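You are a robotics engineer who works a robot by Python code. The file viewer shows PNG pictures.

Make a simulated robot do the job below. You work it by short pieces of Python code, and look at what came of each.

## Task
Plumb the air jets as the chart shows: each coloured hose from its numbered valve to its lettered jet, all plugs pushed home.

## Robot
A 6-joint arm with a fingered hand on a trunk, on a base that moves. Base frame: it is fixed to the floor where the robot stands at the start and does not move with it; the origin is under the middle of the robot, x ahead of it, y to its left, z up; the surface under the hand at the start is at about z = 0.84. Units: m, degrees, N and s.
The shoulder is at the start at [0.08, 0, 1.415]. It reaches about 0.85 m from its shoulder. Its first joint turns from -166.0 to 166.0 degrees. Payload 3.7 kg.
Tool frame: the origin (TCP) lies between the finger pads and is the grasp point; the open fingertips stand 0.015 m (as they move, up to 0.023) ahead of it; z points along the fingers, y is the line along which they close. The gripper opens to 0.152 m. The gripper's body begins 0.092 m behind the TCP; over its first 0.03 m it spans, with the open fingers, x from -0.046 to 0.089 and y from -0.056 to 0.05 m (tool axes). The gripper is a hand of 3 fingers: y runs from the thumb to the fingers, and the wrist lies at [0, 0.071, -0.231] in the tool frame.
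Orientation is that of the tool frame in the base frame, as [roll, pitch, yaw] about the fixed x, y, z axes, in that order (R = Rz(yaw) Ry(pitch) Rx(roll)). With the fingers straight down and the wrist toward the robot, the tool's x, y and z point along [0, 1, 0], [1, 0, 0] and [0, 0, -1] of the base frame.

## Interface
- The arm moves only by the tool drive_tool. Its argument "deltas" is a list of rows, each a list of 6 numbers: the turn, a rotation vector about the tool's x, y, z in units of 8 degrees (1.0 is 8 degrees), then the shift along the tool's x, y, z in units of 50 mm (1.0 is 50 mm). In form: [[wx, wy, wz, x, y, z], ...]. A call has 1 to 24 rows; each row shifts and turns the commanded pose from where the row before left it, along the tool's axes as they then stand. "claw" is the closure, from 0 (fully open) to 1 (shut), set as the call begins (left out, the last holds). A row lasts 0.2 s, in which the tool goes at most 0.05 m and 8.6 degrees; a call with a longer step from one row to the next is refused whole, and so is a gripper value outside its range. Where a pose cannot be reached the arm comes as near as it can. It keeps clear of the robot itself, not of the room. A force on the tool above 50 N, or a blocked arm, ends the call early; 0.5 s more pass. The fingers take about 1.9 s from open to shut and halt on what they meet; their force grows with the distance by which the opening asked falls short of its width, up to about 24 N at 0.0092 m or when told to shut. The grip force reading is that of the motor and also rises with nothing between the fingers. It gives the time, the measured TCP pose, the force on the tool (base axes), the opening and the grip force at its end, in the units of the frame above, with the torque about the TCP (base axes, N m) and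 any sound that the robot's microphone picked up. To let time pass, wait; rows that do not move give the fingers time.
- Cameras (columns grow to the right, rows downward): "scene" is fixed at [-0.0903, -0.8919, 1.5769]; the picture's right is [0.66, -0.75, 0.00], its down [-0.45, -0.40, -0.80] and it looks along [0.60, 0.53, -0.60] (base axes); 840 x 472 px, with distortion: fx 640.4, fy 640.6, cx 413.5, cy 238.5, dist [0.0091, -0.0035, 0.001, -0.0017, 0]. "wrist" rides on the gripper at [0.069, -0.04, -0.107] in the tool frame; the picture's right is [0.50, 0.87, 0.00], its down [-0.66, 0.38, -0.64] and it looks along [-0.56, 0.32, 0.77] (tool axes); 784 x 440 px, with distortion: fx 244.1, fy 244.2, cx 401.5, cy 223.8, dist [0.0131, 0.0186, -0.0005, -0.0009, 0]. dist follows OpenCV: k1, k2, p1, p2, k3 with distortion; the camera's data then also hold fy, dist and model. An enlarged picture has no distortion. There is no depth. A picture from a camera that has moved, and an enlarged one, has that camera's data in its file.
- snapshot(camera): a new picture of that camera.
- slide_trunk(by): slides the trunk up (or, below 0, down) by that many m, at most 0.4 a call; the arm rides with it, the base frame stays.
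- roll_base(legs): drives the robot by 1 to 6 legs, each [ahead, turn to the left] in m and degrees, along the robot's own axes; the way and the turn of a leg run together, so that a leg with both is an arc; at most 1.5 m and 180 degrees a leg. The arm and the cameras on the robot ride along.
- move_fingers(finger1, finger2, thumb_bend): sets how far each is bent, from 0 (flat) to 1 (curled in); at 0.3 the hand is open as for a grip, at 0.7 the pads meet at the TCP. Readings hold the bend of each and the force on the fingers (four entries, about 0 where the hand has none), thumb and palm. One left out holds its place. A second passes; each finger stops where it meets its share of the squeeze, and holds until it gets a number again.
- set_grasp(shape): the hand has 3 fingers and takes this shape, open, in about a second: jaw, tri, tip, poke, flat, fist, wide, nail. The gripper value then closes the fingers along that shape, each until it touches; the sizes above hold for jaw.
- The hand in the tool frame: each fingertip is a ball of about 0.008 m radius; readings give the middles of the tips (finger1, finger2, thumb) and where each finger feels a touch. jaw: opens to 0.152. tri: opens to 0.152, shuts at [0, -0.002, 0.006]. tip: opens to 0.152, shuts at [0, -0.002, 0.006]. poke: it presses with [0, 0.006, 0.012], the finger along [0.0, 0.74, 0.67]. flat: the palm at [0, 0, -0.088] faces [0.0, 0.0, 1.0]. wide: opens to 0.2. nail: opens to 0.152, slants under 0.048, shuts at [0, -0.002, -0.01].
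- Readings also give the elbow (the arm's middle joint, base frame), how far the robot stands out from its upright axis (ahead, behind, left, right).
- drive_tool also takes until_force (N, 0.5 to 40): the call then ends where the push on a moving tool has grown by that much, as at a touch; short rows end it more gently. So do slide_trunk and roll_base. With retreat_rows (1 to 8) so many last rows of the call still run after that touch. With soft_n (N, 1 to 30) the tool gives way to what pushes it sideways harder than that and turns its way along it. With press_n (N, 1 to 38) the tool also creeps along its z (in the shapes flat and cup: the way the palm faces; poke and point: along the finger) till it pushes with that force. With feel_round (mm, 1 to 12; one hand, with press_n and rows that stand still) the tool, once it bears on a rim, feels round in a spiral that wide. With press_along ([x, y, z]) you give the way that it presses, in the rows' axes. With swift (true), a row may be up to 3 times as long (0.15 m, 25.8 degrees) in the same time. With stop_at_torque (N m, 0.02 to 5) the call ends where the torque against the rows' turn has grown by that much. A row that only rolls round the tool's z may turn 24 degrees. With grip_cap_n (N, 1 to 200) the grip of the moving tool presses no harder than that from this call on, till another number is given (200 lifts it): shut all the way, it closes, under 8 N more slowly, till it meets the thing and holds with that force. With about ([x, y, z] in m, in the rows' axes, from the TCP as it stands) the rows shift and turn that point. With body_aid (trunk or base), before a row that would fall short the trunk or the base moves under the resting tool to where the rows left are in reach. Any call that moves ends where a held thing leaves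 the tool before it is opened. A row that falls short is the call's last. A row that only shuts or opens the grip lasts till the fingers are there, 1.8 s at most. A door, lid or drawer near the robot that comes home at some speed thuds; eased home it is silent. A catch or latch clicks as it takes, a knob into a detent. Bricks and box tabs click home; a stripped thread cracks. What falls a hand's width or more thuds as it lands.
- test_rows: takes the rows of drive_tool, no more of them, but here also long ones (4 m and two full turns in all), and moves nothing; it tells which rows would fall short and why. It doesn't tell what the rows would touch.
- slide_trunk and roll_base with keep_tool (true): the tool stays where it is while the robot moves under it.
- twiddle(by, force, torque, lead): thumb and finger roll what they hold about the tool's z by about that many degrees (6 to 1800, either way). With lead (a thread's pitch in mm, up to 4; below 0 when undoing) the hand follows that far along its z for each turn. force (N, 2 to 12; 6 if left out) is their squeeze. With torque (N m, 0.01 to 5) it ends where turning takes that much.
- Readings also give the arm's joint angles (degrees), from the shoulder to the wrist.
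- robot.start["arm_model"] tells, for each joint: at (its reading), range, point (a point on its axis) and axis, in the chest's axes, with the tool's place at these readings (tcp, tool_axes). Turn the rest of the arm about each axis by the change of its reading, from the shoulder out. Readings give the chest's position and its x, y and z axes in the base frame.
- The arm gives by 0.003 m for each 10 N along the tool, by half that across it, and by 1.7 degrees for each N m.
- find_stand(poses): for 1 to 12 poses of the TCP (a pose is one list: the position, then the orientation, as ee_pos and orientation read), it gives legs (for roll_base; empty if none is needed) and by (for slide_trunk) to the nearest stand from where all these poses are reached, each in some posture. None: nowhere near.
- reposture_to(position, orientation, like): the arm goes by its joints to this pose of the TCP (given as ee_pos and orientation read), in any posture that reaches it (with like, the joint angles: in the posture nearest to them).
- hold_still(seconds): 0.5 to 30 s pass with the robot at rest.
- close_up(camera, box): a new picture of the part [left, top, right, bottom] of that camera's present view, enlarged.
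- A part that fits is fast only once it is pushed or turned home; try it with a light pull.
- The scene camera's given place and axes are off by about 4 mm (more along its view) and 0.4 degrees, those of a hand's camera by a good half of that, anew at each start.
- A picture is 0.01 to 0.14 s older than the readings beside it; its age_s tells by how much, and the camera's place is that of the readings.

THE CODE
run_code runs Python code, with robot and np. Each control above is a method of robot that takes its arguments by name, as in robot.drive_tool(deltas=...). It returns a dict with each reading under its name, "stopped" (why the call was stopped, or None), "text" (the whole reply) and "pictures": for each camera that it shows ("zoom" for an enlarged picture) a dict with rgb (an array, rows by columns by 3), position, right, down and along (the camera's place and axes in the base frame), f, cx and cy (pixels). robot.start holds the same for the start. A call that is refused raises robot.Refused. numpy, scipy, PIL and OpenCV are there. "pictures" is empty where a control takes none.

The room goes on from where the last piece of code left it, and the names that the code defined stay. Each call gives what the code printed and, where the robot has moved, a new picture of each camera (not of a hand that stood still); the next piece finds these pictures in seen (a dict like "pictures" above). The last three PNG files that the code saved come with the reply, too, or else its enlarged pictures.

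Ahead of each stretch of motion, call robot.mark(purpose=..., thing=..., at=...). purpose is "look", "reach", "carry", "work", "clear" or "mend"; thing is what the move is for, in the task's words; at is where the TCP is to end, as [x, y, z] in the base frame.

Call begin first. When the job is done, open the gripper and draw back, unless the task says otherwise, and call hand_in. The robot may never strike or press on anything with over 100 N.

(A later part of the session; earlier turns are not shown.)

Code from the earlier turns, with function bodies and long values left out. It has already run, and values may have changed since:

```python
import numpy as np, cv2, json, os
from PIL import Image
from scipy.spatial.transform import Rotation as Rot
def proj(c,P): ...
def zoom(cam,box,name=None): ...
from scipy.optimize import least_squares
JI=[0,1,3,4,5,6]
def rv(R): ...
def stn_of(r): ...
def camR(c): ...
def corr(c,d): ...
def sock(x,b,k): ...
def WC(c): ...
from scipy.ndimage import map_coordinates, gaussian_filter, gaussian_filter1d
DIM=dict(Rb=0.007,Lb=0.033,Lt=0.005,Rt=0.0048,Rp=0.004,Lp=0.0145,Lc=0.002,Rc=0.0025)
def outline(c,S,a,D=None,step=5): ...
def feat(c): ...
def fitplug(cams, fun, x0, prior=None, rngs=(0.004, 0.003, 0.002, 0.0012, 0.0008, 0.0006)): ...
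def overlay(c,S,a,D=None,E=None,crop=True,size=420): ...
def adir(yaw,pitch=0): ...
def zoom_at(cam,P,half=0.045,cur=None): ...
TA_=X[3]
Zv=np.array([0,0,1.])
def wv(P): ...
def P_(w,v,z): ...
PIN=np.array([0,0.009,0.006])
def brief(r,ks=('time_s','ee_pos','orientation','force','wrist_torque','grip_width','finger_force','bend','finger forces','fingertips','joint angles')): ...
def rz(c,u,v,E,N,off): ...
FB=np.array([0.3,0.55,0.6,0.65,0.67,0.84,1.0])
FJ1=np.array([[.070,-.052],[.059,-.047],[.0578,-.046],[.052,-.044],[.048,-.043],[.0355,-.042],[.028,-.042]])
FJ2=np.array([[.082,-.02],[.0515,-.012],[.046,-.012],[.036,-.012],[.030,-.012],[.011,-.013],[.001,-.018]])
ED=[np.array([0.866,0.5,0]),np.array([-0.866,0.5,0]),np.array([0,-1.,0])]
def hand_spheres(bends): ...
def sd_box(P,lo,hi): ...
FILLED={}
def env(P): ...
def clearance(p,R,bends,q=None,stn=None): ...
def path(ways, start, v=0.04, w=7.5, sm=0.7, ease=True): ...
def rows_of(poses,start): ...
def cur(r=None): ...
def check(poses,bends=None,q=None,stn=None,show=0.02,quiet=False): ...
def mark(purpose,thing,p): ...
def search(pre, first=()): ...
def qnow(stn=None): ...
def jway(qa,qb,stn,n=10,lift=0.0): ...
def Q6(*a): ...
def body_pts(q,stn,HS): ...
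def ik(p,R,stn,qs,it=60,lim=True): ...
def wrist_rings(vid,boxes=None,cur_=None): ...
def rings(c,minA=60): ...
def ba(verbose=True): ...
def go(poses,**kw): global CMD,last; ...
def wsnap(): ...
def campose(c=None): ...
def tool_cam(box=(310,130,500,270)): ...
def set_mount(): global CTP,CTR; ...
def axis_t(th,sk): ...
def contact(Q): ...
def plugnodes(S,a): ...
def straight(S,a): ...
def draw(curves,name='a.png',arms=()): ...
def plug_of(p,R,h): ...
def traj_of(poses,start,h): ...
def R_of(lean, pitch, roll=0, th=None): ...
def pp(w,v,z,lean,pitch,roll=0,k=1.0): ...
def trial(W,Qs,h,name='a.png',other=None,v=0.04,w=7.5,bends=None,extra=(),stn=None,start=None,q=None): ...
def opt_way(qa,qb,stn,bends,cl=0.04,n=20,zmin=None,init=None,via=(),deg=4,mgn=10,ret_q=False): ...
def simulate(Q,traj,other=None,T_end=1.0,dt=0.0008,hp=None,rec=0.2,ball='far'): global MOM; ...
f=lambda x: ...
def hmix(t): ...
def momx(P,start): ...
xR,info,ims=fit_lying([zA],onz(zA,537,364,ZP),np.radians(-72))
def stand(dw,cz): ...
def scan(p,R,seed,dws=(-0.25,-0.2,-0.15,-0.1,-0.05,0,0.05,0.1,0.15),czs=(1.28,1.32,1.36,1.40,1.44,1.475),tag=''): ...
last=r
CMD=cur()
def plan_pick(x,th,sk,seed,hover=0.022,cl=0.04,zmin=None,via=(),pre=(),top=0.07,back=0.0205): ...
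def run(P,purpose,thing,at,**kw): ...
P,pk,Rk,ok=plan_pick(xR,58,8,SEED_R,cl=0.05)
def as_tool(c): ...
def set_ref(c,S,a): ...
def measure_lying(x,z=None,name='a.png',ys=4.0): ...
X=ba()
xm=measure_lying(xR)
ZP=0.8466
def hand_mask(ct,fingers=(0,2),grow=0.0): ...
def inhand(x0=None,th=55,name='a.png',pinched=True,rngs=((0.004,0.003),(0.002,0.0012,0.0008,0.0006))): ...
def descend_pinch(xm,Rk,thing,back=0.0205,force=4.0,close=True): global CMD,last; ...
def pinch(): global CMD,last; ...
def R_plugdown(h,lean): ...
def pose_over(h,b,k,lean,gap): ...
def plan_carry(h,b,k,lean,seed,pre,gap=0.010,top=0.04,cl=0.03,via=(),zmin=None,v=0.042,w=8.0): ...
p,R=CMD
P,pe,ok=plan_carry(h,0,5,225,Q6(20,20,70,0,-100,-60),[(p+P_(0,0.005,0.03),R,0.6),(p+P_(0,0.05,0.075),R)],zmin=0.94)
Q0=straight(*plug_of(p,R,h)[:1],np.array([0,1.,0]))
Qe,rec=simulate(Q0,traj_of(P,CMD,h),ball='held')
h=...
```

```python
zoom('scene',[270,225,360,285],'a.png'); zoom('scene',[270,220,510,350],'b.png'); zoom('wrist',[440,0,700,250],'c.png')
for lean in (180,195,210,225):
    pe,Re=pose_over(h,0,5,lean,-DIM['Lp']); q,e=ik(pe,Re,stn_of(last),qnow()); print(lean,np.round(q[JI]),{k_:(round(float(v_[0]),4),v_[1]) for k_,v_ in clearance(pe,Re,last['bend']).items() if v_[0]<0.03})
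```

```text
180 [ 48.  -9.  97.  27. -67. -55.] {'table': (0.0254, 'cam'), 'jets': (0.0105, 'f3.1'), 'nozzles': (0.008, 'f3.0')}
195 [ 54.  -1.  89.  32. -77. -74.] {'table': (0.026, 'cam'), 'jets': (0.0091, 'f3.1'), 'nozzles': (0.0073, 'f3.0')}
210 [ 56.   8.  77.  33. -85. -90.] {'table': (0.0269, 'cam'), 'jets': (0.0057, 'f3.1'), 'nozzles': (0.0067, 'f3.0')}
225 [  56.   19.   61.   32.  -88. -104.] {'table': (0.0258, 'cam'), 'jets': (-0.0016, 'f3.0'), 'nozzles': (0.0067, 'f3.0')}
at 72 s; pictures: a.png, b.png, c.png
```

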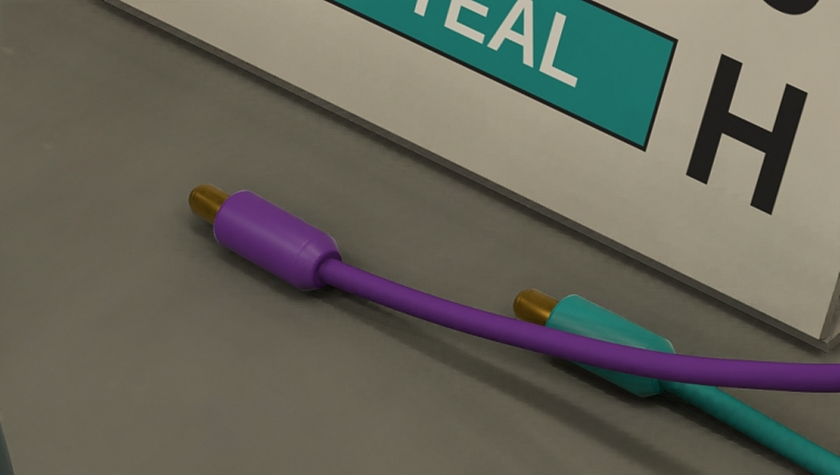

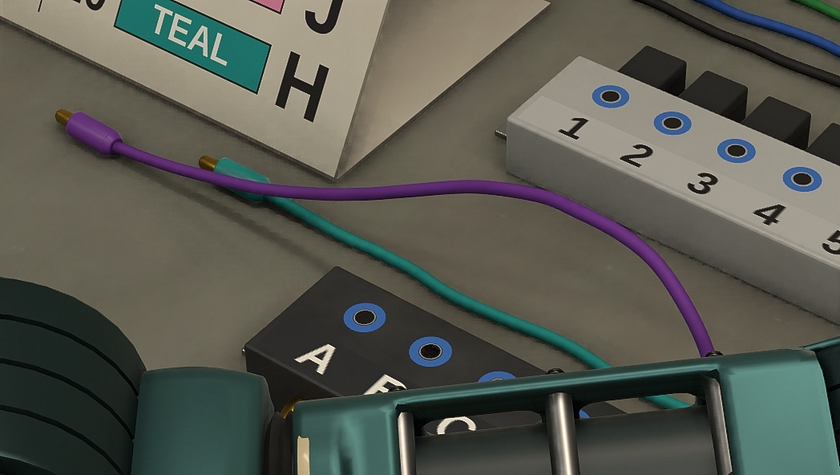

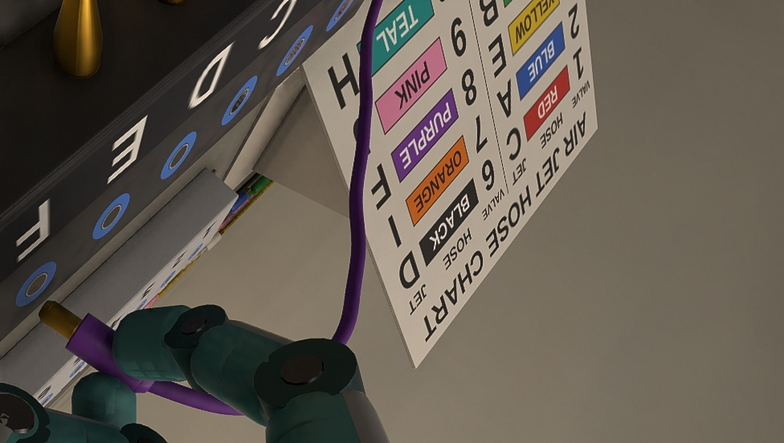

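```python
def ring_edges(c,C,Rr,rng):
    ph=np.linspace(0,2*np.pi,40,endpoint=False); D=np.stack([np.cos(ph),np.sin(ph),0*ph],1); uv=proj(c,C+Rr*D); T=np.roll(uv,-1,0)-np.roll(uv,1,0); N=np.stack([T[:,1],-T[:,0]],1); N/=np.linalg.norm(N,axis=1)[:,None]
    N*=np.sign(((uv-uv.mean(0))*N).sum(1))[:,None]; F=feat(c)
    if '_B' not in c: c['_B']=F[...,2]-F[...,0]
    Bm=c['_B']; sc=c['f']/((C-c['position'])@c['along']); n=max(3,int(rng*sc)); ts=np.arange(-n-3,n+4,1.0); out=[]
    for d,p,nn in zip(D,uv,N):
        P=p+np.outer(ts,nn)
        if P.min()<1 or P[:,0].max()>Bm.shape[1]-2 or P[:,1].max()>Bm.shape[0]-2: continue
        if c.get('mask') is not None and c['mask'][int(p[1]),int(p[0])]: continue
        v=map_coordinates(Bm,[P[:,1],P[:,0]],order=1); l=np.exp(map_coordinates(F[...,3],[P[:,1],P[:,0]],order=1)/0.55); u=v*l; idx=np.arange(3,len(ts)-3)
        s=-np.gradient(u)[idx]*(v[idx-3]>0.45)*(np.abs(v[idx+3])<0.33)*np.exp(-0.5*(ts[idx]/(1.2*n))**2)
        if s.max()<=0.5: continue
        b=idx[np.argmax(s)]; mid=0.5*(u[b-3]+u[b+3]); k=[j for j in range(b-3,b+3) if u[j]>=mid>u[j+1]]
        if k: j=k[0]; out.append((C+Rr*d,p+nn*(ts[j]+(u[j]-mid)/(u[j]-u[j+1])),nn,sc,d))
    return out
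RING=0.00985
def locate(b,k,name='b.png',span=3,fitR=False):
    c0=wsnap(); cc=WC(c0); ks=[j for j in range(max(0,k-span),min(10,k+span+1)) if (b,j) not in FILLED or j==k]
    Cs=[sock(X,b,j) for j in ks]; Cs=[C for C in Cs if (C-cc['position'])@cc['along']>0.04]; uv=proj(cc,np.array(Cs)); ins=(uv[:,0]>8)&(uv[:,0]<776)&(uv[:,1]>8)&(uv[:,1]<432); Cs=[C for C,i in zip(Cs,ins) if i]; uv=uv[ins]
    lo=np.maximum(uv.min(0)-40,0); hi=np.minimum(uv.max(0)+40,[784,440]); z=WC(zoom('wrist',[lo[0],lo[1],hi[0],hi[1]])); z['mask']=hand_mask(as_tool(z)); d=np.zeros(7); F=feat(z)
    for rng in (0.004,0.003,0.002,0.001,0.0007):
        zc=corr(z,d); E=sum([ring_edges(zc,C,RING+d[6],rng) for C in Cs],[])
        P3=np.array([e[0] for e in E])-np.array([e[4] for e in E])*d[6]; Dd=np.array([e[4] for e in E]); P2=np.array([e[1] for e in E]); N=np.array([e[2] for e in E])
        res=lambda d:np.r_[((proj(corr(z,d),P3+Dd*d[6])-P2)*N).sum(1)/0.8,d[:3]/0.0015,d[3:6]/np.radians(0.2),d[6]/(0.001 if fitR else 0.00003)]
        s=least_squares(res,d,x_scale=0.001,loss='soft_l1'); d=s.x
    zc=corr(z,d); im=z['rgb'].copy(); ph=np.linspace(0,2*np.pi,40); D=np.stack([np.cos(ph),np.sin(ph),0*ph],1)
    for C in Cs: cv2.polylines(im,[np.round(proj(zc,C+(RING+d[6])*D)*16).astype(np.int32)],True,(255,255,0),1,cv2.LINE_AA,4)
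    Rt=camR(zc)@CTR.T; pt=zc['position']-Rt@CTP
    print('locate: n',len(E),'med px %.2f'%(np.median(np.abs(s.fun[:len(E)]))*0.8),'tool - reading mm',np.round((pt-cur()[0])*1000,1),'deg',np.round(np.degrees(rv(Rt@cur()[1].T)),2),'dR %.5f'%d[6])
    Image.fromarray(im).save(name); return pt,Rt
def report(h,pt,Rt,b,k):
    a=Rt@axis_t(h[3],h[4]); tip=pt+Rt@h[:3]+a*DIM['Lp']; e=wv(tip-sock(X,b,k)); print('pin tip - socket (w,v,z) mm',np.round(e*1000,1),'tilt (w,v) deg',np.round(np.degrees(wv(a)[:2]),1)); return e
pt,Rt=locate(0,5,fitR=True); report(h,pt,Rt,0,5)
def about_tip(h,pa,Ra,pb,Rb,n=6,lift=0.0):
    t=h[:3]+axis_t(h[3],h[4])*DIM['Lp']; ta=pa+Ra@t; tb=pb+Rb@t; d=rv(Rb@Ra.T); out=[]
    for s in np.linspace(0,1,n+1)[1:]:
        R=Rot.from_rotvec(d*s).as_matrix()@Ra; out.append((ta*(1-s)+tb*s+[0,0,lift*np.sin(np.pi*s)]-R@t,R))
    return out
def to_cmd(p,R,pt,Rt):
    # command that brings the seen pose (pt,Rt) to (p,R)
    return CMD[0]+(p-pt), R@Rt.T@CMD[1]
h2=h.copy(); h2[3]=74
pb,Rb=to_cmd(*pose_over(h2,0,5,188,0.006),pt,Rt)
P=path(about_tip(h,*CMD,pb,Rb,lift=0.003),CMD,w=7); check(P)
run(P,'carry','purple hose plug',pose_over(h2,0,5,188,-0.013)[0])
h=inhand(h); pt,Rt=locate(0,5,fitR=True); report(h,pt,Rt,0,5)
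cs=zoom_at('scene',sock(X,0,5)+[0,0,0.02]); Image.fromarray(cs['rgb']).save('c.png')
```

```text
locate: n 250 med px 0.18 tool - reading mm [1.1 1.1 1.2] deg [0.02 0.64 0.06] dR -0.00042
pin tip - socket (w,v,z) mm [-1.5  4.8  8. ] tilt (w,v) deg [-6.5 11.5]
rows 8 ikerr 0.0000 margin 20 (0, [52, 14, 83, 22, -95, -94]) max dq 5 end [53, -6, 97, 31, -75, -65] {}
  err mm [-0.2  0.7  0.1] deg [ 0.16  0.2  -0.02]
stopped: None | time_s 73.8 | ee_pos [0.4258, -0.5493, 0.9125] | force [0.0, 0.0, -0.3] | wrist_torque [-0.02, -0.03, -0.02] | bend [0.69, 0.69, 1.0] | finger forces [11.3, 11.3, 0.0, 0.0, 0.1, 0.0] | joint angles [53.0, -6.1, 0.0, 97.1, 30.7, -75.1, -65.1] | chest position [-0.0265, -0.412, 1.4152]
   extra: {'touch': [[0.0073, 0.0087, 0.0092], [-0.0058, 0.0074, 0.0099], None], "joints allow a turn about the tool's z of": [260.0, -70.0]}
in hand: shoulder [ 0.0001 -0.01    0.0167] theta 73.2 skew -1.3 pinch back 0.0213 x 0.0006 out 0.0047 [94] med 0.096
locate: n 17 med px 0.07 tool - reading mm [ 0.8 -1.2  0.3] deg [ 0.07 -0.08  0.13] dR -0.00022
pin tip - socket (w,v,z) mm [-0.4  2.5  8.5] tilt (w,v) deg [1.3 1.2]
at 74 s; pictures: scene, wrist, a.png, b.png, c.png
```

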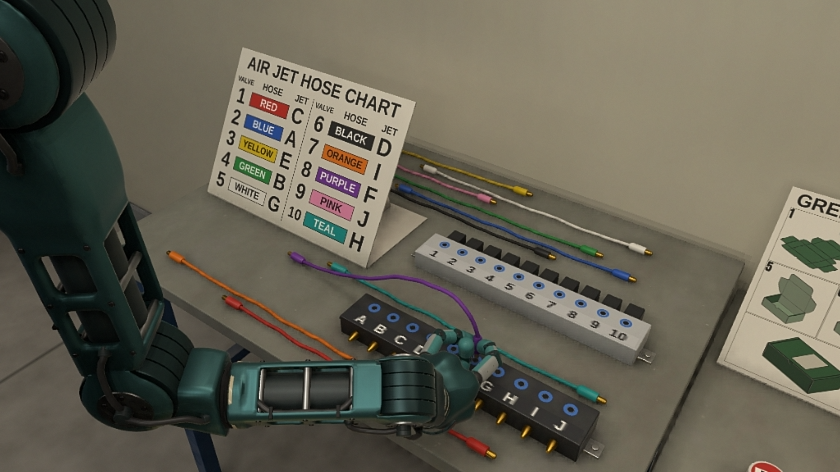

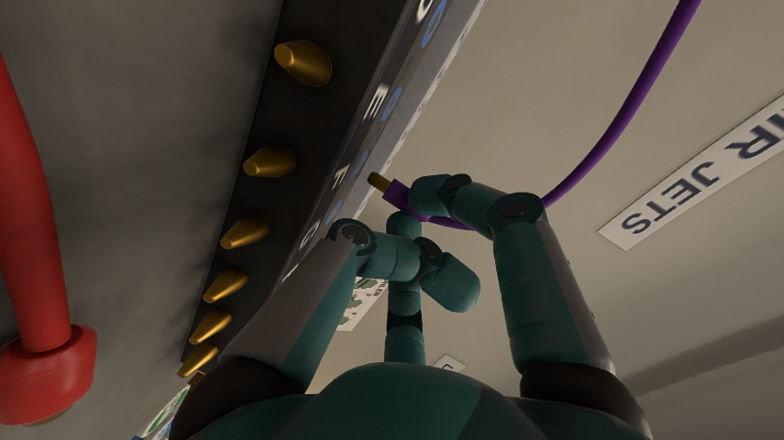

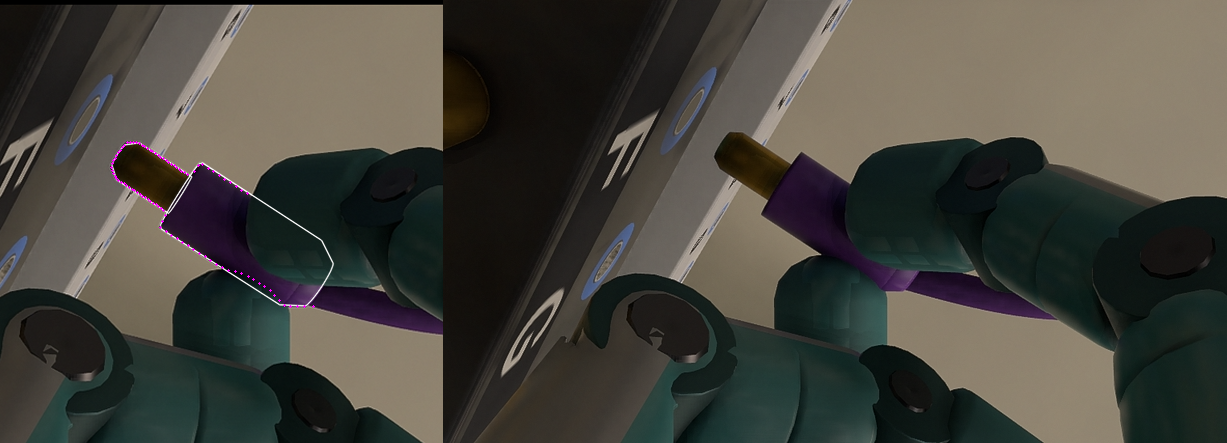

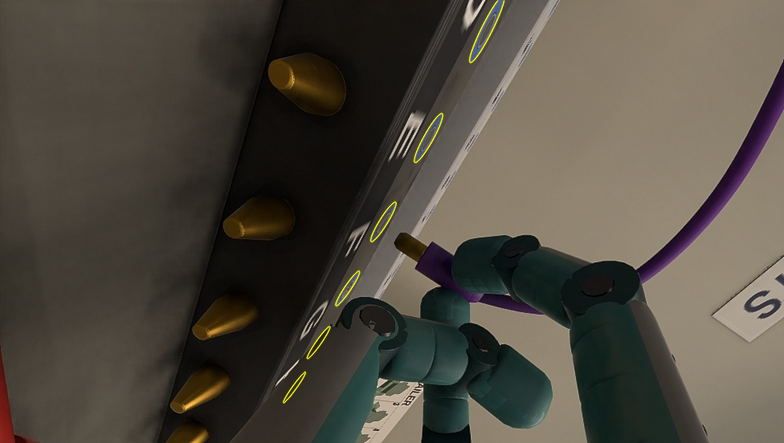

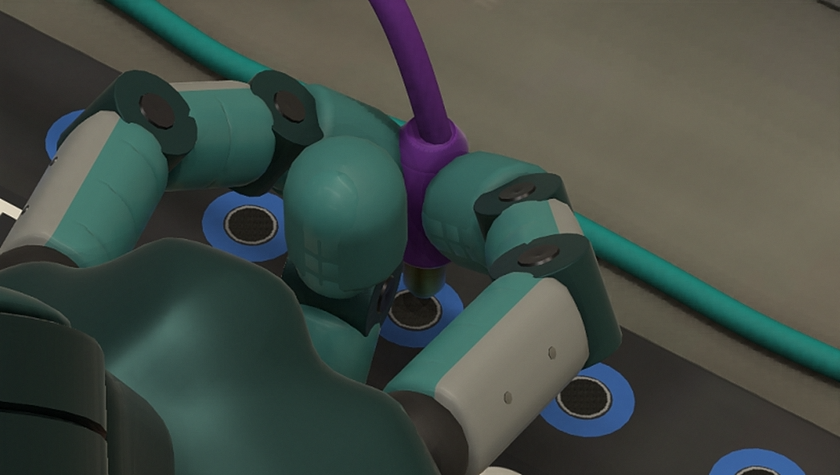

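```python
RING=0.0095
def ring_edges(c,C,Rr,rng):
    ph=np.linspace(0,2*np.pi,40,endpoint=False); D=np.stack([np.cos(ph),np.sin(ph),0*ph],1); uv=proj(c,C+Rr*D); T=np.roll(uv,-1,0)-np.roll(uv,1,0); N=np.stack([T[:,1],-T[:,0]],1); N/=np.linalg.norm(N,axis=1)[:,None]
    N*=np.sign(((uv-uv.mean(0))*N).sum(1))[:,None]
    if '_B' not in c:
        im=gaussian_filter(c['rgb'].astype(float),(0.7,0.7,0)); c['_B']=im[...,2]-im[...,0]*(0.88 if c.get('wrist',True) else 0.95)
    Bm=c['_B']; sc=c['f']/((C-c['position'])@c['along']); n=max(3,int(rng*sc)); ts=np.arange(-n-3,n+4,1.0); out=[]
    for d,p,nn in zip(D,uv,N):
        P=p+np.outer(ts,nn)
        if P.min()<1 or P[:,0].max()>Bm.shape[1]-2 or P[:,1].max()>Bm.shape[0]-2: continue
        if c.get('mask') is not None and c['mask'][int(p[1]),int(p[0])]: continue
        u=map_coordinates(Bm,[P[:,1],P[:,0]],order=1); g=map_coordinates(c['rgb'][...,2].astype(float)-c['rgb'][...,1],[P[:,1],P[:,0]],order=1) if False else None; idx=np.arange(3,len(ts)-3)
        s=-np.gradient(u)[idx]*(u[idx-2]>22)*(u[idx+3]<0.5*u[idx-2])*np.exp(-0.5*(ts[idx]/(1.0*n))**2)
        if s.max()<=2: continue
        b=idx[np.argmax(s)]; mid=0.5*(u[b-3:b+1].max()+u[b+3]); k=[j for j in range(b-3,b+3) if u[j]>=mid>u[j+1]]
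        if k: j=k[0]; out.append((C+Rr*d,p+nn*(ts[j]+(u[j]-mid)/(u[j]-u[j+1])),nn,sc,d))
    return out
def locate(b,k,name='b.png',span=2,fitR=False,off=None):
    c0=wsnap(); cc=WC(c0); ks=[j for j in range(max(0,k-span),min(10,k+span+1)) if (b,j) not in FILLED or j==k]
    Cs=[sock(X,b,j) for j in ks]; Cs=[C for C in Cs if (C-cc['position'])@cc['along']>0.04]; uv=proj(cc,np.array(Cs)); ins=(uv[:,0]>8)&(uv[:,0]<776)&(uv[:,1]>8)&(uv[:,1]<432); Cs=[C for C,i in zip(Cs,ins) if i]; uv=uv[ins]
    Z=[]
    for C,(u,v) in zip(Cs,uv):
        hh=max(30,0.018*cc['f']/((C-cc['position'])@cc['along'])); z=WC(zoom('wrist',[max(0,u-hh*1.5),max(0,v-hh),min(784,u+hh*1.5),min(440,v+hh)]))
        z['rgb']=cv2.resize(z['rgb'],None,fx=0.5,fy=0.5,interpolation=cv2.INTER_AREA); sx=z['rgb'].shape[1]/784; z['f']*=0.5; z['cx']=(z['cx']+0.5)*0.5-0.5; z['cy']=(z['cy']+0.5)*0.5-0.5
        z['mask']=hand_mask(as_tool(z)); ring_edges(z,C,RING,0.001); Z.append(z)
    d=np.zeros(7)
    for rng in (0.003,0.002,0.0015,0.001,0.0007):
        E=[ring_edges(corr(z,d),C,RING+d[6],rng) for z,C in zip(Z,Cs)]
        A=[(z,np.array([e[0] for e in L])-np.array([e[4] for e in L])*d[6],np.array([e[4] for e in L]),np.array([e[1] for e in L]),np.array([e[2] for e in L])) for z,L in zip(Z,E) if L]
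        res=lambda d:np.concatenate([((proj(corr(z,d),P3+Dd*d[6])-P2)*N).sum(1)/0.6 for z,P3,Dd,P2,N in A]+[d[:3]/0.0012,d[3:6]/np.radians(0.15),[d[6]/(0.001 if fitR else 0.00003)]])
        s=least_squares(res,d,x_scale=0.001,loss='soft_l1'); d=s.x
    ims=[]; ph=np.linspace(0,2*np.pi,40); D=np.stack([np.cos(ph),np.sin(ph),0*ph],1)
    for z,C in zip(Z,Cs):
        im=z['rgb'].copy(); cv2.polylines(im,[np.round(proj(corr(z,d),C+(RING+d[6])*D)*16).astype(np.int32)],True,(255,255,0),1,cv2.LINE_AA,4); ims.append(im[:,80:312])
    zc=corr(Z[0],d); Rt=camR(zc)@CTR.T; pt=zc['position']-Rt@CTP; n=sum(len(L) for L in E)
    print('locate: n',[len(L) for L in E],'med px %.2f'%(np.median(np.abs(s.fun[:max(n,1)]))*0.6),'tool - reading mm (w,v,z)',np.round(wv(pt-cur()[0])*1000,1),'deg',np.round(np.degrees(rv(Rt@cur()[1].T)),2),'dR %.5f'%d[6])
    if name: Image.fromarray(np.hstack(ims)).save(name)
    return pt,Rt
def scene_mask(cs,pt,Rt,grow=0.0):
    S,N=hand_spheres(last['bend']); m=np.zeros(cs['rgb'].shape[:2],np.uint8); S2=[]
    for i in range(len(S)-1):
        S2.append(S[i])
        if i<30 and i%10!=9: S2.append((S[i]+S[i+1])/2)
    for s in S2+[S[-1]]:
        q=pt+Rt@s[:3]; z=(q-cs['position'])@cs['along']; u,v=proj(cs,q)[0]; cv2.circle(m,(int(u),int(v)),int((s[3]+grow)*cs['f']/z),1,-1)
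    return m
def inhand2(h,pt,Rt,name='a.png',scene=True):
    ct,_=tool_cam(); ct['mask']=hand_mask(ct); set_ref(ct,h[:3],axis_t(h[3],h[4])); cs=zoom_at('scene',pt+Rt@h[:3],0.03); cs['mask']=scene_mask(cs,pt,Rt)
    st_=dict(cs); st_['position']=Rt.T@(cs['position']-pt)
    for k in ('right','down','along'): st_[k]=Rt.T@cs[k]
    set_ref(st_,h[:3],axis_t(h[3],h[4])); f=lambda x:(x[:3],axis_t(x[3],x[4]),DIM)
    def pr(x):
        a=axis_t(x[3],x[4]); c=x[:3]-a*((x[:3]-PIN)@a); return np.array([(c[0]-0.0006)/0.0005])
    x,info=fitplug([ct,st_],f,h,prior=pr,rngs=(0.002,0.0015,0.001,0.0008,0.0006))
    Image.fromarray(np.hstack([overlay(c,*f(x),E=e,size=443) for c,e in zip((ct,st_),info['E'])])).save(name)
    a=axis_t(x[3],x[4]); s=(x[:3]-PIN)@a; o=x[:3]-a*s-PIN; print('two views: shoulder',x[:3],'theta %.1f skew %.1f'%tuple(x[3:]),'x %.4f'%o[0],info['n'],'med %.3f'%info['med']); return x
pt,Rt=locate(0,5); report(h,pt,Rt,0,5)
hh=inhand2(h,pt,Rt); report(hh,pt,Rt,0,5)
```

```text
locate: n [35, 40, 40, 40, 0] med px 0.06 tool - reading mm (w,v,z) [1.4 1.2 0. ] deg [0.13 0.05 0.25] dR -0.00007
pin tip - socket (w,v,z) mm [0.2 2.4 8.1] tilt (w,v) deg [1.2 1.1]
two views: shoulder [-0.0005 -0.01    0.0177] theta 68.0 skew -3.8 x 0.0009 [92, 13] med 0.081
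pin tip - socket (w,v,z) mm [2.5 3.2 8. ] tilt (w,v) deg [6.6 2.9]
at 74 s; pictures: b.png, a.png
```

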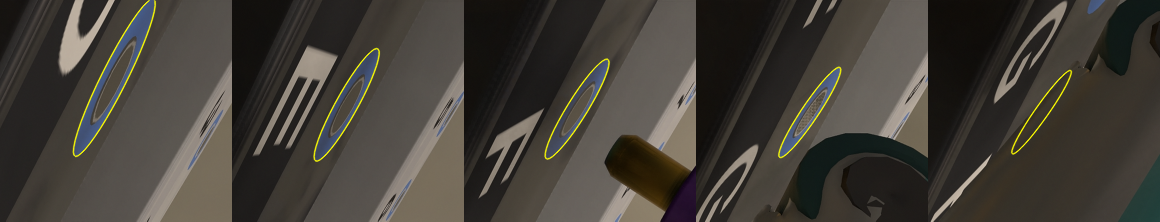

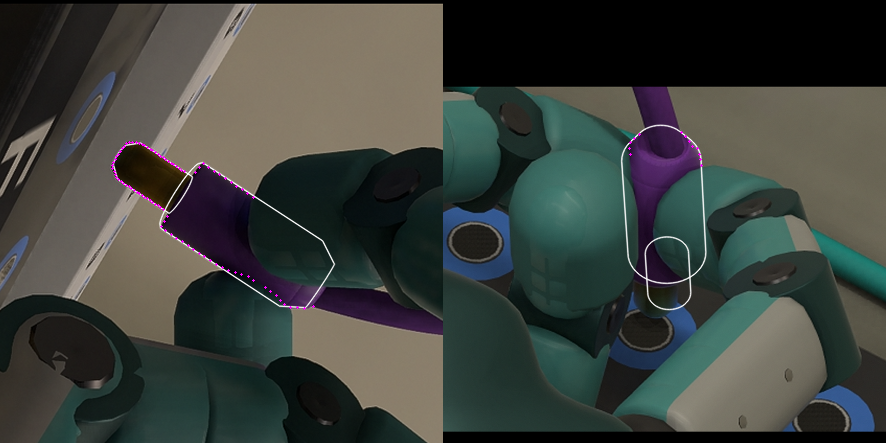

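```python
import inspect
def edges(c,S,a,D,rng,skip=None):
    O,e,sc,H=outline(c,S,a,D); F=feat(c); n=max(3,int(rng*sc)); res=[]
    ins=max(2,int(0.0008*sc)); ts=np.arange(-n-ins,n+ins+1,1.0); ref=c.get('ref')
    if ref is None:
        m=np.zeros(F.shape[:2],np.uint8); cv2.fillConvexPoly(m,H[0].astype(np.int32),1); ref=np.median(F[m>0],0)
    for k,i,j,t,p,nn in O:
        P=p+np.outer(ts,nn)
        if P.min()<1 or P[:,0].max()>F.shape[1]-2 or P[:,1].max()>F.shape[0]-2: continue
        if k==0 and c.get('mask') is not None and c['mask'][int(p[1]),int(p[0])]: continue
        if k==1 and c.get('pinmask') is not None and c['pinmask'][int(p[1]),int(p[0])]: continue
        v=np.stack([map_coordinates(F[...,q],[P[:,1],P[:,0]],order=1) for q in range(4)],1)
        g=np.linalg.norm(np.gradient(v,axis=0),axis=1); g=gaussian_filter1d(g,max(0.6,0.00015*sc))
        if k==1: ok=np.clip((v[:,0]-v[:,2]-c.get('gold',0.3))/0.2,0,1)*(v[:,1]>v[:,2]+0.08)
        else: ok=np.exp(-(np.linalg.norm((v-ref)*[1,1,1,0.45],axis=1)/0.38)**2)
        idx=np.arange(ins,len(ts)-ins); scv=g[idx]*ok[idx-ins]*(1.15-ok[idx+ins])*np.exp(-0.5*(ts[idx]/(1.2*n))**2)
        b=idx[np.argmax(scv)]
        if scv.max()*sc<25 or ok[b-ins]<0.3: continue
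        while 1<b<len(ts)-2 and max(g[b-1],g[b+1])>g[b]: b+=1 if g[b+1]>g[b-1] else -1
        den=g[b-1]-2*g[b]+g[b+1]; off=0.5*(g[b-1]-g[b+1])/den if den<0 else 0
        res.append((k,i,j,t,p+nn*(ts[b]+np.clip(off,-1,1)),nn))
    return res,e,sc
def inhand2(h,pt,Rt,name='a.png',gold=0.12):
    ct,_=tool_cam(); ct['mask']=hand_mask(ct); set_ref(ct,h[:3],axis_t(h[3],h[4])); cs=zoom_at('scene',pt+Rt@h[:3],0.03); cs['mask']=scene_mask(cs,pt,Rt,-0.001); cs['gold']=gold
    st_=dict(cs); st_['position']=Rt.T@(cs['position']-pt)
    for k in ('right','down','along'): st_[k]=Rt.T@cs[k]
    set_ref(st_,h[:3],axis_t(h[3],h[4])); f=lambda x:(x[:3],axis_t(x[3],x[4]),DIM)
    def pr(x):
        a=axis_t(x[3],x[4]); c=x[:3]-a*((x[:3]-PIN)@a); return np.array([(c[0]-0.0006)/0.0005])
    x,info=fitplug([ct,st_],f,h,prior=pr,rngs=(0.002,0.0015,0.001,0.0008,0.0006))
    Image.fromarray(np.hstack([overlay(c,*f(x),E=e,size=443) for c,e in zip((ct,st_),info['E'])]+[overlay(st_,*f(h),size=443)])).save(name)
    a=axis_t(x[3],x[4]); s=(x[:3]-PIN)@a; o=x[:3]-a*s-PIN; print('two views: shoulder',x[:3],'theta %.1f skew %.1f'%tuple(x[3:]),'x %.4f'%o[0],info['n'],'med %.3f'%info['med']); return x
hh=inhand2(h,pt,Rt); report(hh,pt,Rt,0,5)
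cs=zoom_at('scene',sock(X,0,5)+[0,0,0.02]); print(proj(cs,np.array([sock(X,0,k) for k in (4,5,6)])))
```

```text
two views: shoulder [ 0.0006 -0.0102  0.0159] theta 72.3 skew -1.8 x 0.0012 [94, 20] med 0.122
pin tip - socket (w,v,z) mm [-0.5  2.1  8.2] tilt (w,v) deg [2.1 1.5]
[[250.331  224.5323]
 [413.6739 309.0528]
 [583.2076 396.7766]]
at 74 s; pictures: a.png
```

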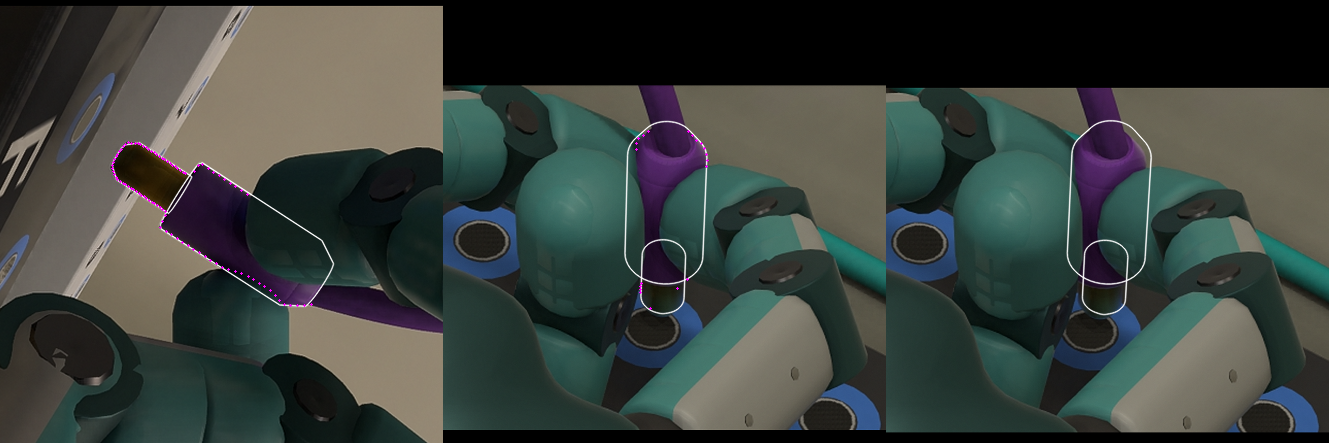

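```python
e=np.array([-0.0006,0.0017,0.0082]); p,R=CMD; d=-P_(e[0],e[1],0)
z_ref=cur()[0][2]-e[2]   # reading when the tip is level with the rim
zs=[-0.002,-0.0045,-0.0065]+list(-0.0065-0.0015*np.arange(1,12))
P=[(p+d*min(1,(i+1)/2)+[0,0,z],R) for i,z in enumerate(zs)]
mark('work','purple plug into jet F',p+d+[0,0,-0.0212])
r=go(P,until_force=4.0); print('depth by reading mm',(z_ref-r['ee_pos'][2])*1000)
h3=inhand(h); pt,Rt=locate(0,5); report(h3,pt,Rt,0,5)
cs=zoom_at('scene',sock(X,0,5)+[0,0,0.02]); Image.fromarray(cs['rgb']).save('c.png')
```

```text
err mm [-0.3 -1.   9.5] deg [0.25 0.22 0.28]
stopped: stopped in row 10: the force on the tool changed by as much as was asked; the commanded pose now lies on the row's line, as far along as the tool got | time_s 76.5 | ee_pos [0.4261, -0.5492, 0.8989] | force [-0.2, -0.3, -2.5] | wrist_torque [-0.05, 0.06, 0.01] | bend [0.69, 0.69, 1.0] | finger forces [11.3, 11.1, 0.0, 0.0, 0.0, 0.1] | joint angles [52.6, -5.8, 0.0, 93.9, 30.9, -72.5, -66.3] | chest position [-0.0263, -0.4121, 1.4151]
   extra: {'touch': [[0.006, 0.0071, 0.0098], [-0.0058, 0.0091, 0.0087], None], "joints allow a turn about the tool's z of": [260.0, -70.0], 'stopped in row 10': "the force on the tool changed by as much as was asked; the commanded pose now lies on the row's line, as far along as the tool got"}
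depth by reading mm 5.39999999999996
in hand: shoulder [-0.0014 -0.0087  0.0187] theta 66.8 skew -5.4 pinch back 0.0213 x 0.0006 out 0.0047 [64] med 0.049
locate: n [39, 37, 10, 8, 0] med px 0.18 tool - reading mm (w,v,z) [ 1.4 -1.1  0. ] deg [ 0.09  0.26 -0.09] dR -0.00001
pin tip - socket (w,v,z) mm [ 4.4  1.9 -4.7] tilt (w,v) deg [7.8 4.3]
at 77 s; pictures: scene, wrist, a.png, b.png, c.png
```

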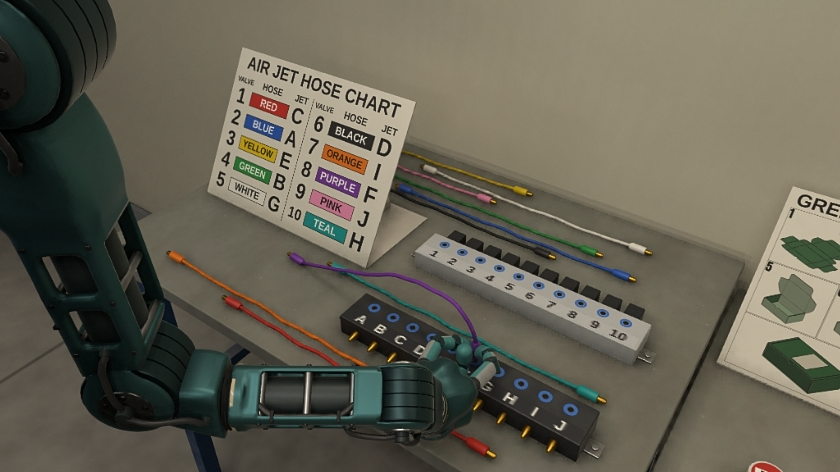

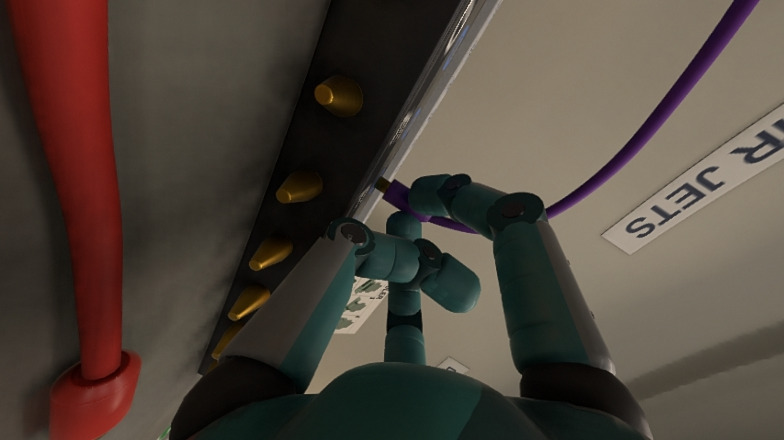

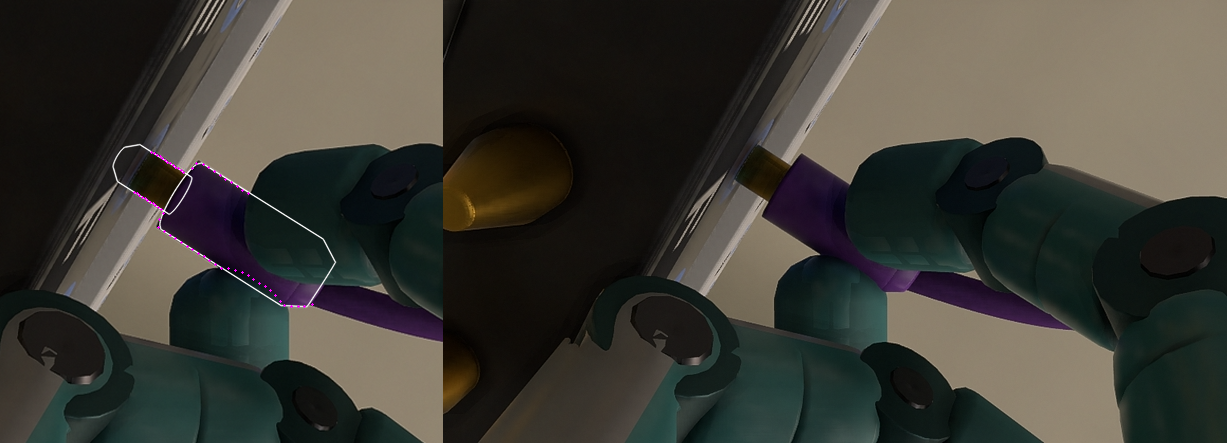

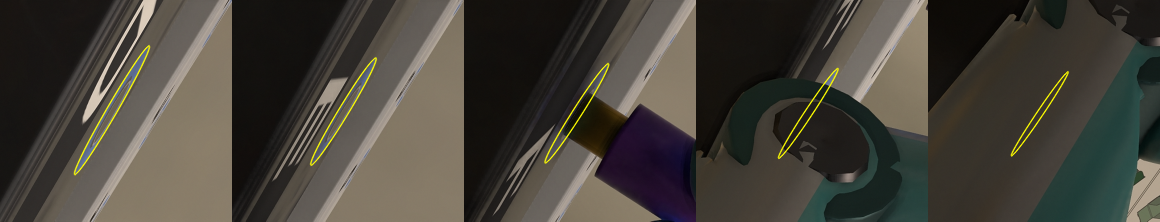

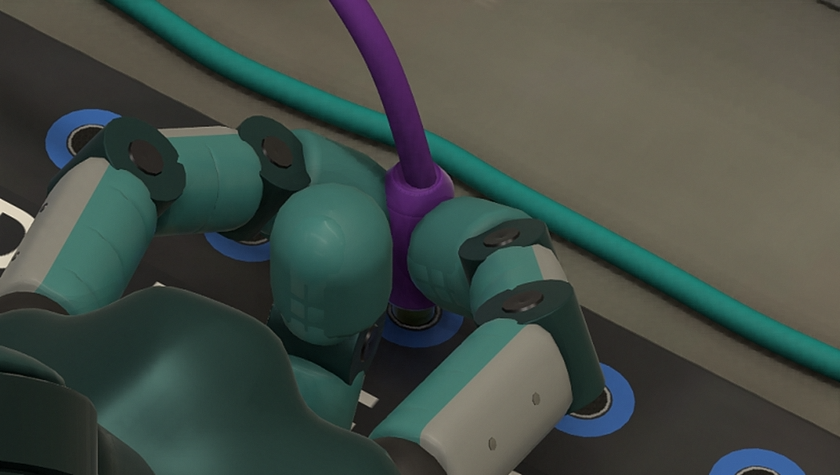

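```python
p,R=CMD
P=[(p+[0,0,-0.0015*(i+1)],R) for i in range(10)]
mark('work','purple plug into jet F',p+[0,0,-0.008])
r=go(P,until_force=15.0); print(r['text']); print('depth by reading mm',(z_ref-r['ee_pos'][2])*1000)
zoom('wrist',[335,150,455,230],'a.png')
cs=zoom_at('scene',sock(X,0,5)+[0,0,0.02]); Image.fromarray(cs['rgb']).save('c.png')
```

```text
err mm [ 1.5 -0.4  6.1] deg [-0.13 -0.75  0.  ]
stopped: None | time_s 79.0 | ee_pos [0.4276, -0.5496, 0.89] | force [-0.5, -0.2, 9.5] | wrist_torque [-0.01, -0.09, -0.01] | bend [0.69, 0.69, 1.0] | finger forces [11.3, 10.4, 0.0, 0.0, 0.1, 0.2] | joint angles [52.6, -5.3, 0.0, 90.9, 32.0, -69.9, -68.0] | chest position [-0.028, -0.4099, 1.417]
   extra: {'touch': [[0.0061, 0.0079, 0.0102], [-0.0062, 0.008, 0.0102], None], "joints allow a turn about the tool's z of": [270.0, -60.0]}
time_s: 79.0
ee_pos: [0.4276, -0.5496, 0.89]
orientation: [105.1, 0.3, 103.7]
force: [-0.5, -0.2, 9.5]
wrist_torque: [-0.01, -0.09, -0.01]
grip_width: 0.0377
finger_force: 11.2
shape: fingers
bend: [0.69, 0.69, 1.0]
finger forces: [11.3, 10.4, 0.0, 0.0, 0.1, 0.2]
fingertips: [[0.0111, 0.0063, 0.0043], [-0.0104, 0.0062, 0.0045], [0.0, 0.0284, -0.0426]]
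touch: [[0.0061, 0.0079, 0.0102], [-0.0062, 0.008, 0.0102], -]
joint angles: [52.6, -5.3, 0.0, 90.9, 32.0, -69.9, -68.0]
elbow: [0.0549, -0.4065, 1.0738]
joints allow a turn about the tool's z of: [270.0, -60.0]
trunk travel left (down, up): [-0.777, 0.063]
robot x, y, heading: [-0.0257, -0.4107, 5.5]
stands out: [0.458, 0.268, 0.304, 0.304]
chest position: [-0.028, -0.4099, 1.417]
chest axes: [[0.9956, 0.0932, 0.0012], [-0.0932, 0.9956, -0.0005], [-0.0012, 0.0004, 1.0]]
depth by reading mm 14.29999999999998
at 79 s; pictures: scene, wrist, a.png, c.png
```

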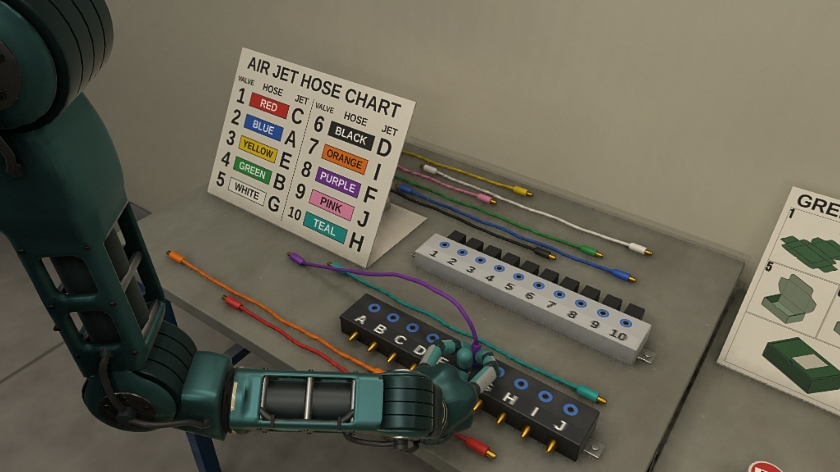

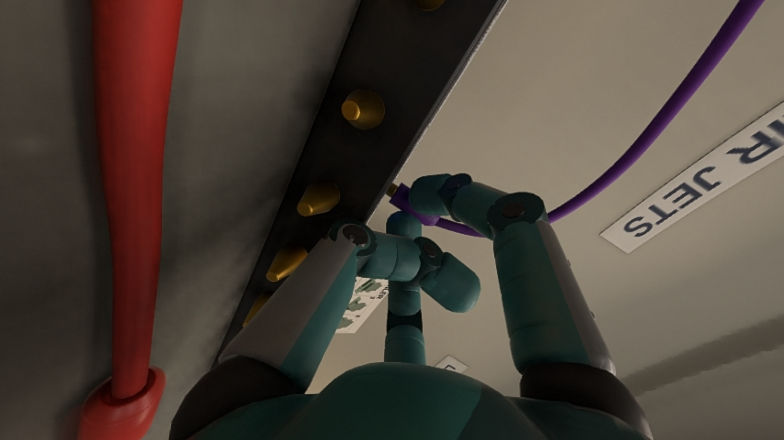

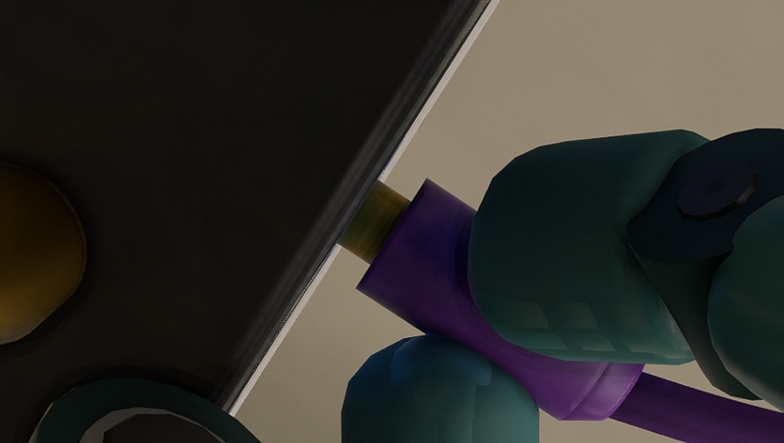

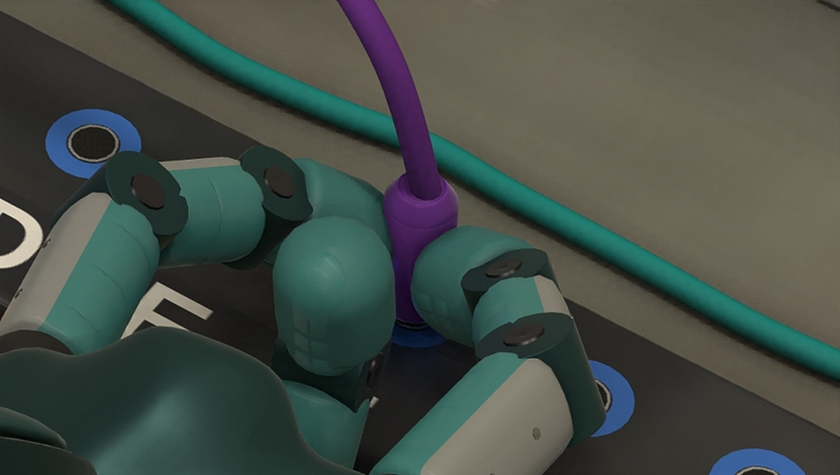

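```python
p,R=CMD
mark('work','purple plug into jet F',p+[0,0,0.02])
go([(p+[0,0,0.005],R)])
r=robot.move_fingers(finger1=0.64,finger2=0.64); last=r; brief(r,('time_s','ee_pos','force','bend','finger forces','fingertips'))
def seated_fit(b,k,d0,name='a.png'):
    # plug standing in a socket: fit its depth and tilt in the scene view
    S=sock(X,b,k); cs=zoom_at('scene',S+[0,0,0.02],0.03); pt,Rt=cur(); cs['mask']=scene_mask(cs,pt,Rt,-0.001); cs['gold']=0.12
    f=lambda x:(S+[x[3],x[4],x[0]],np.array([x[1],x[2],-1])/np.linalg.norm([x[1],x[2],1]),DIM); x=np.r_[d0,0,0,0,0]; set_ref(cs,*f(x)[:2])
    x,info=fitplug([cs],f,x,prior=lambda x:np.r_[x[1:3]/0.01,x[3:]/0.0002],rngs=(0.003,0.002,0.001,0.0006))
    print('shoulder above socket mm %.1f'%(x[0]*1000),'tilt',np.round(np.degrees(x[1:3]),1),info['n'],'%.3f'%info['med']); im=overlay(cs,*f(x),E=info['E'][0],size=475)
    if name: Image.fromarray(np.hstack([im,cs['rgb']])).save(name)
    return x[0]
gap=seated_fit(0,5,0.005); zoom('wrist',[335,150,455,230],'b.png')
```

```text
err mm [ 1.2 -0.2  1.5] deg [-0.07 -0.12  0.  ]
stopped: None | time_s 79.5 | ee_pos [0.4273, -0.5494, 0.8904] | force [0.2, 0.1, -0.4] | wrist_torque [-0.05, 0.04, 0.06] | bend [0.69, 0.69, 1.0] | finger forces [12.9, 12.1, 0.1, 0.0, 0.0, 0.0] | joint angles [52.6, -5.5, 0.0, 91.9, 31.4, -71.0, -67.3] | chest position [-0.0262, -0.4122, 1.4157]
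   extra: {'touch': [[0.006, 0.008, 0.0103], [-0.0056, 0.0081, 0.0103], None], "joints allow a turn about the tool's z of": [260.0, -70.0]}
stopped: None | time_s 80.8 | ee_pos [0.4269, -0.5505, 0.8921] | force [-0.6, -0.3, 0.2] | bend [0.64, 0.64, 1.0] | finger forces [0.1, 0.0, 0.1, 0.1, 0.0, 0.0] | fingertips [[0.0168, 0.0101, 0.006], [-0.0176, 0.0099, 0.0066], [0.0002, 0.0289, -0.0427]]
   extra: {'mean force': [0.04, 0.02, -0.59]}
shoulder above socket mm 3.6 tilt [ 0.1 -0.9] [41] 0.051
at 81 s; pictures: scene, wrist, a.png, b.png
```

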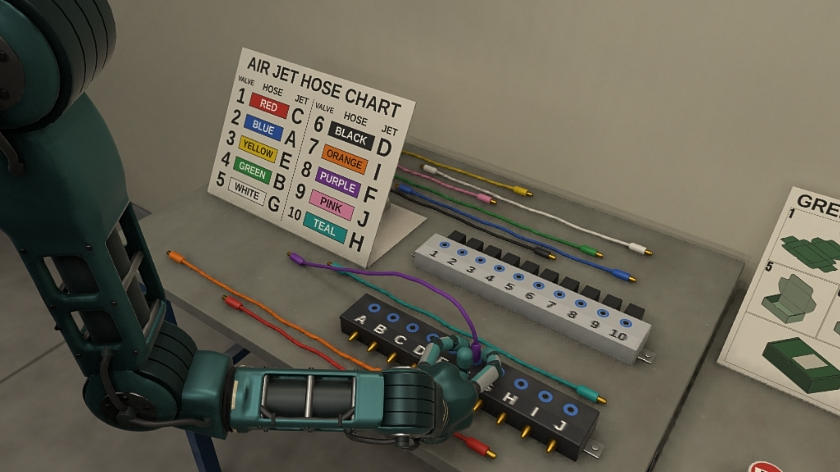

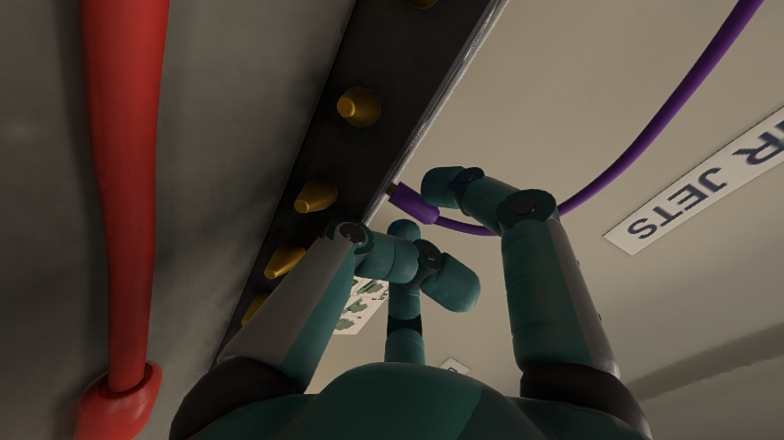

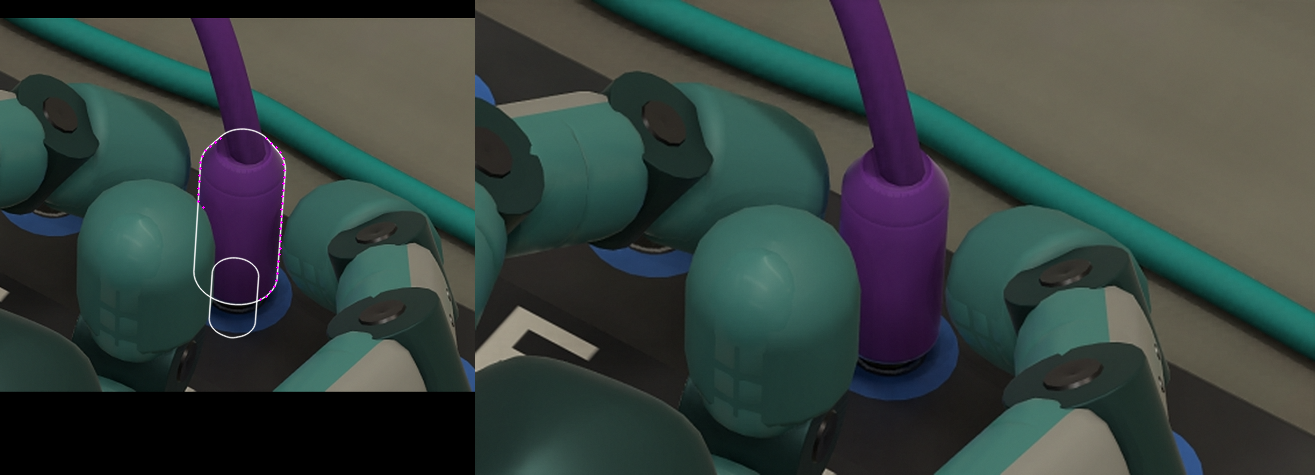

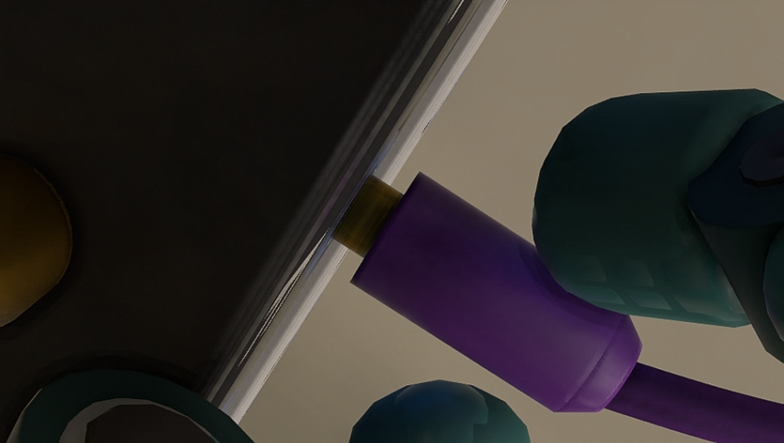

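```python
NECK=np.array([0.0004,0.0055,0.0040])
pr_,Rr_=cur(); pt=pr_+P_(0.0012,0.0005,0); S=sock(X,0,5)
tgt=S+[0,0,0.004+0.030+0.0075]-Rr_@NECK; d=tgt-pt; print(np.round(wv(d)*1000,1)); p,R=CMD
mark('work','purple plug into jet F',tgt-[0,0,0.008])
go(path([(p+d,R)],CMD,v=0.012,sm=0.4))
r=robot.move_fingers(finger1=0.9,finger2=0.9); last=r; brief(r,('time_s','ee_pos','force','bend','finger forces','fingertips'))
zoom('wrist',[335,150,455,230],'b.png'); cs=zoom_at('scene',S+[0,0,0.02],0.03); Image.fromarray(cs['rgb']).save('c.png')
```

```text
[ 7.2 -3.5 22.4]
  err mm [ 1.1 -0.3  0.7] deg [-0.1  -0.02  0.  ]
stopped: None | time_s 81.9 | ee_pos [0.434, -0.5453, 0.912] | force [0.0, 0.3, 0.2] | wrist_torque [-0.02, 0.0, 0.03] | bend [0.64, 0.64, 1.0] | finger forces [0.0, 0.0, 0.0, 0.0, 0.0, 0.0] | joint angles [50.9, -5.8, 0.0, 96.9, 30.1, -74.3, -63.2] | chest position [-0.0267, -0.4123, 1.4167]
   extra: {"joints allow a turn about the tool's z of": [260.0, -70.0]}
stopped: None | time_s 82.9 | ee_pos [0.4346, -0.5447, 0.9127] | force [2.1, -0.2, 1.3] | bend [0.71, 0.7, 1.0] | finger forces [0.0, 0.3, 0.0, 0.1, 0.0, 0.1] | fingertips [[0.01, 0.005, 0.0029], [-0.0089, 0.0049, 0.0028], [-0.0007, 0.03, -0.0419]]
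   extra: {'mean force': [1.83, -0.7, 0.31]}
at 83 s; pictures: scene, wrist, b.png, c.png
```

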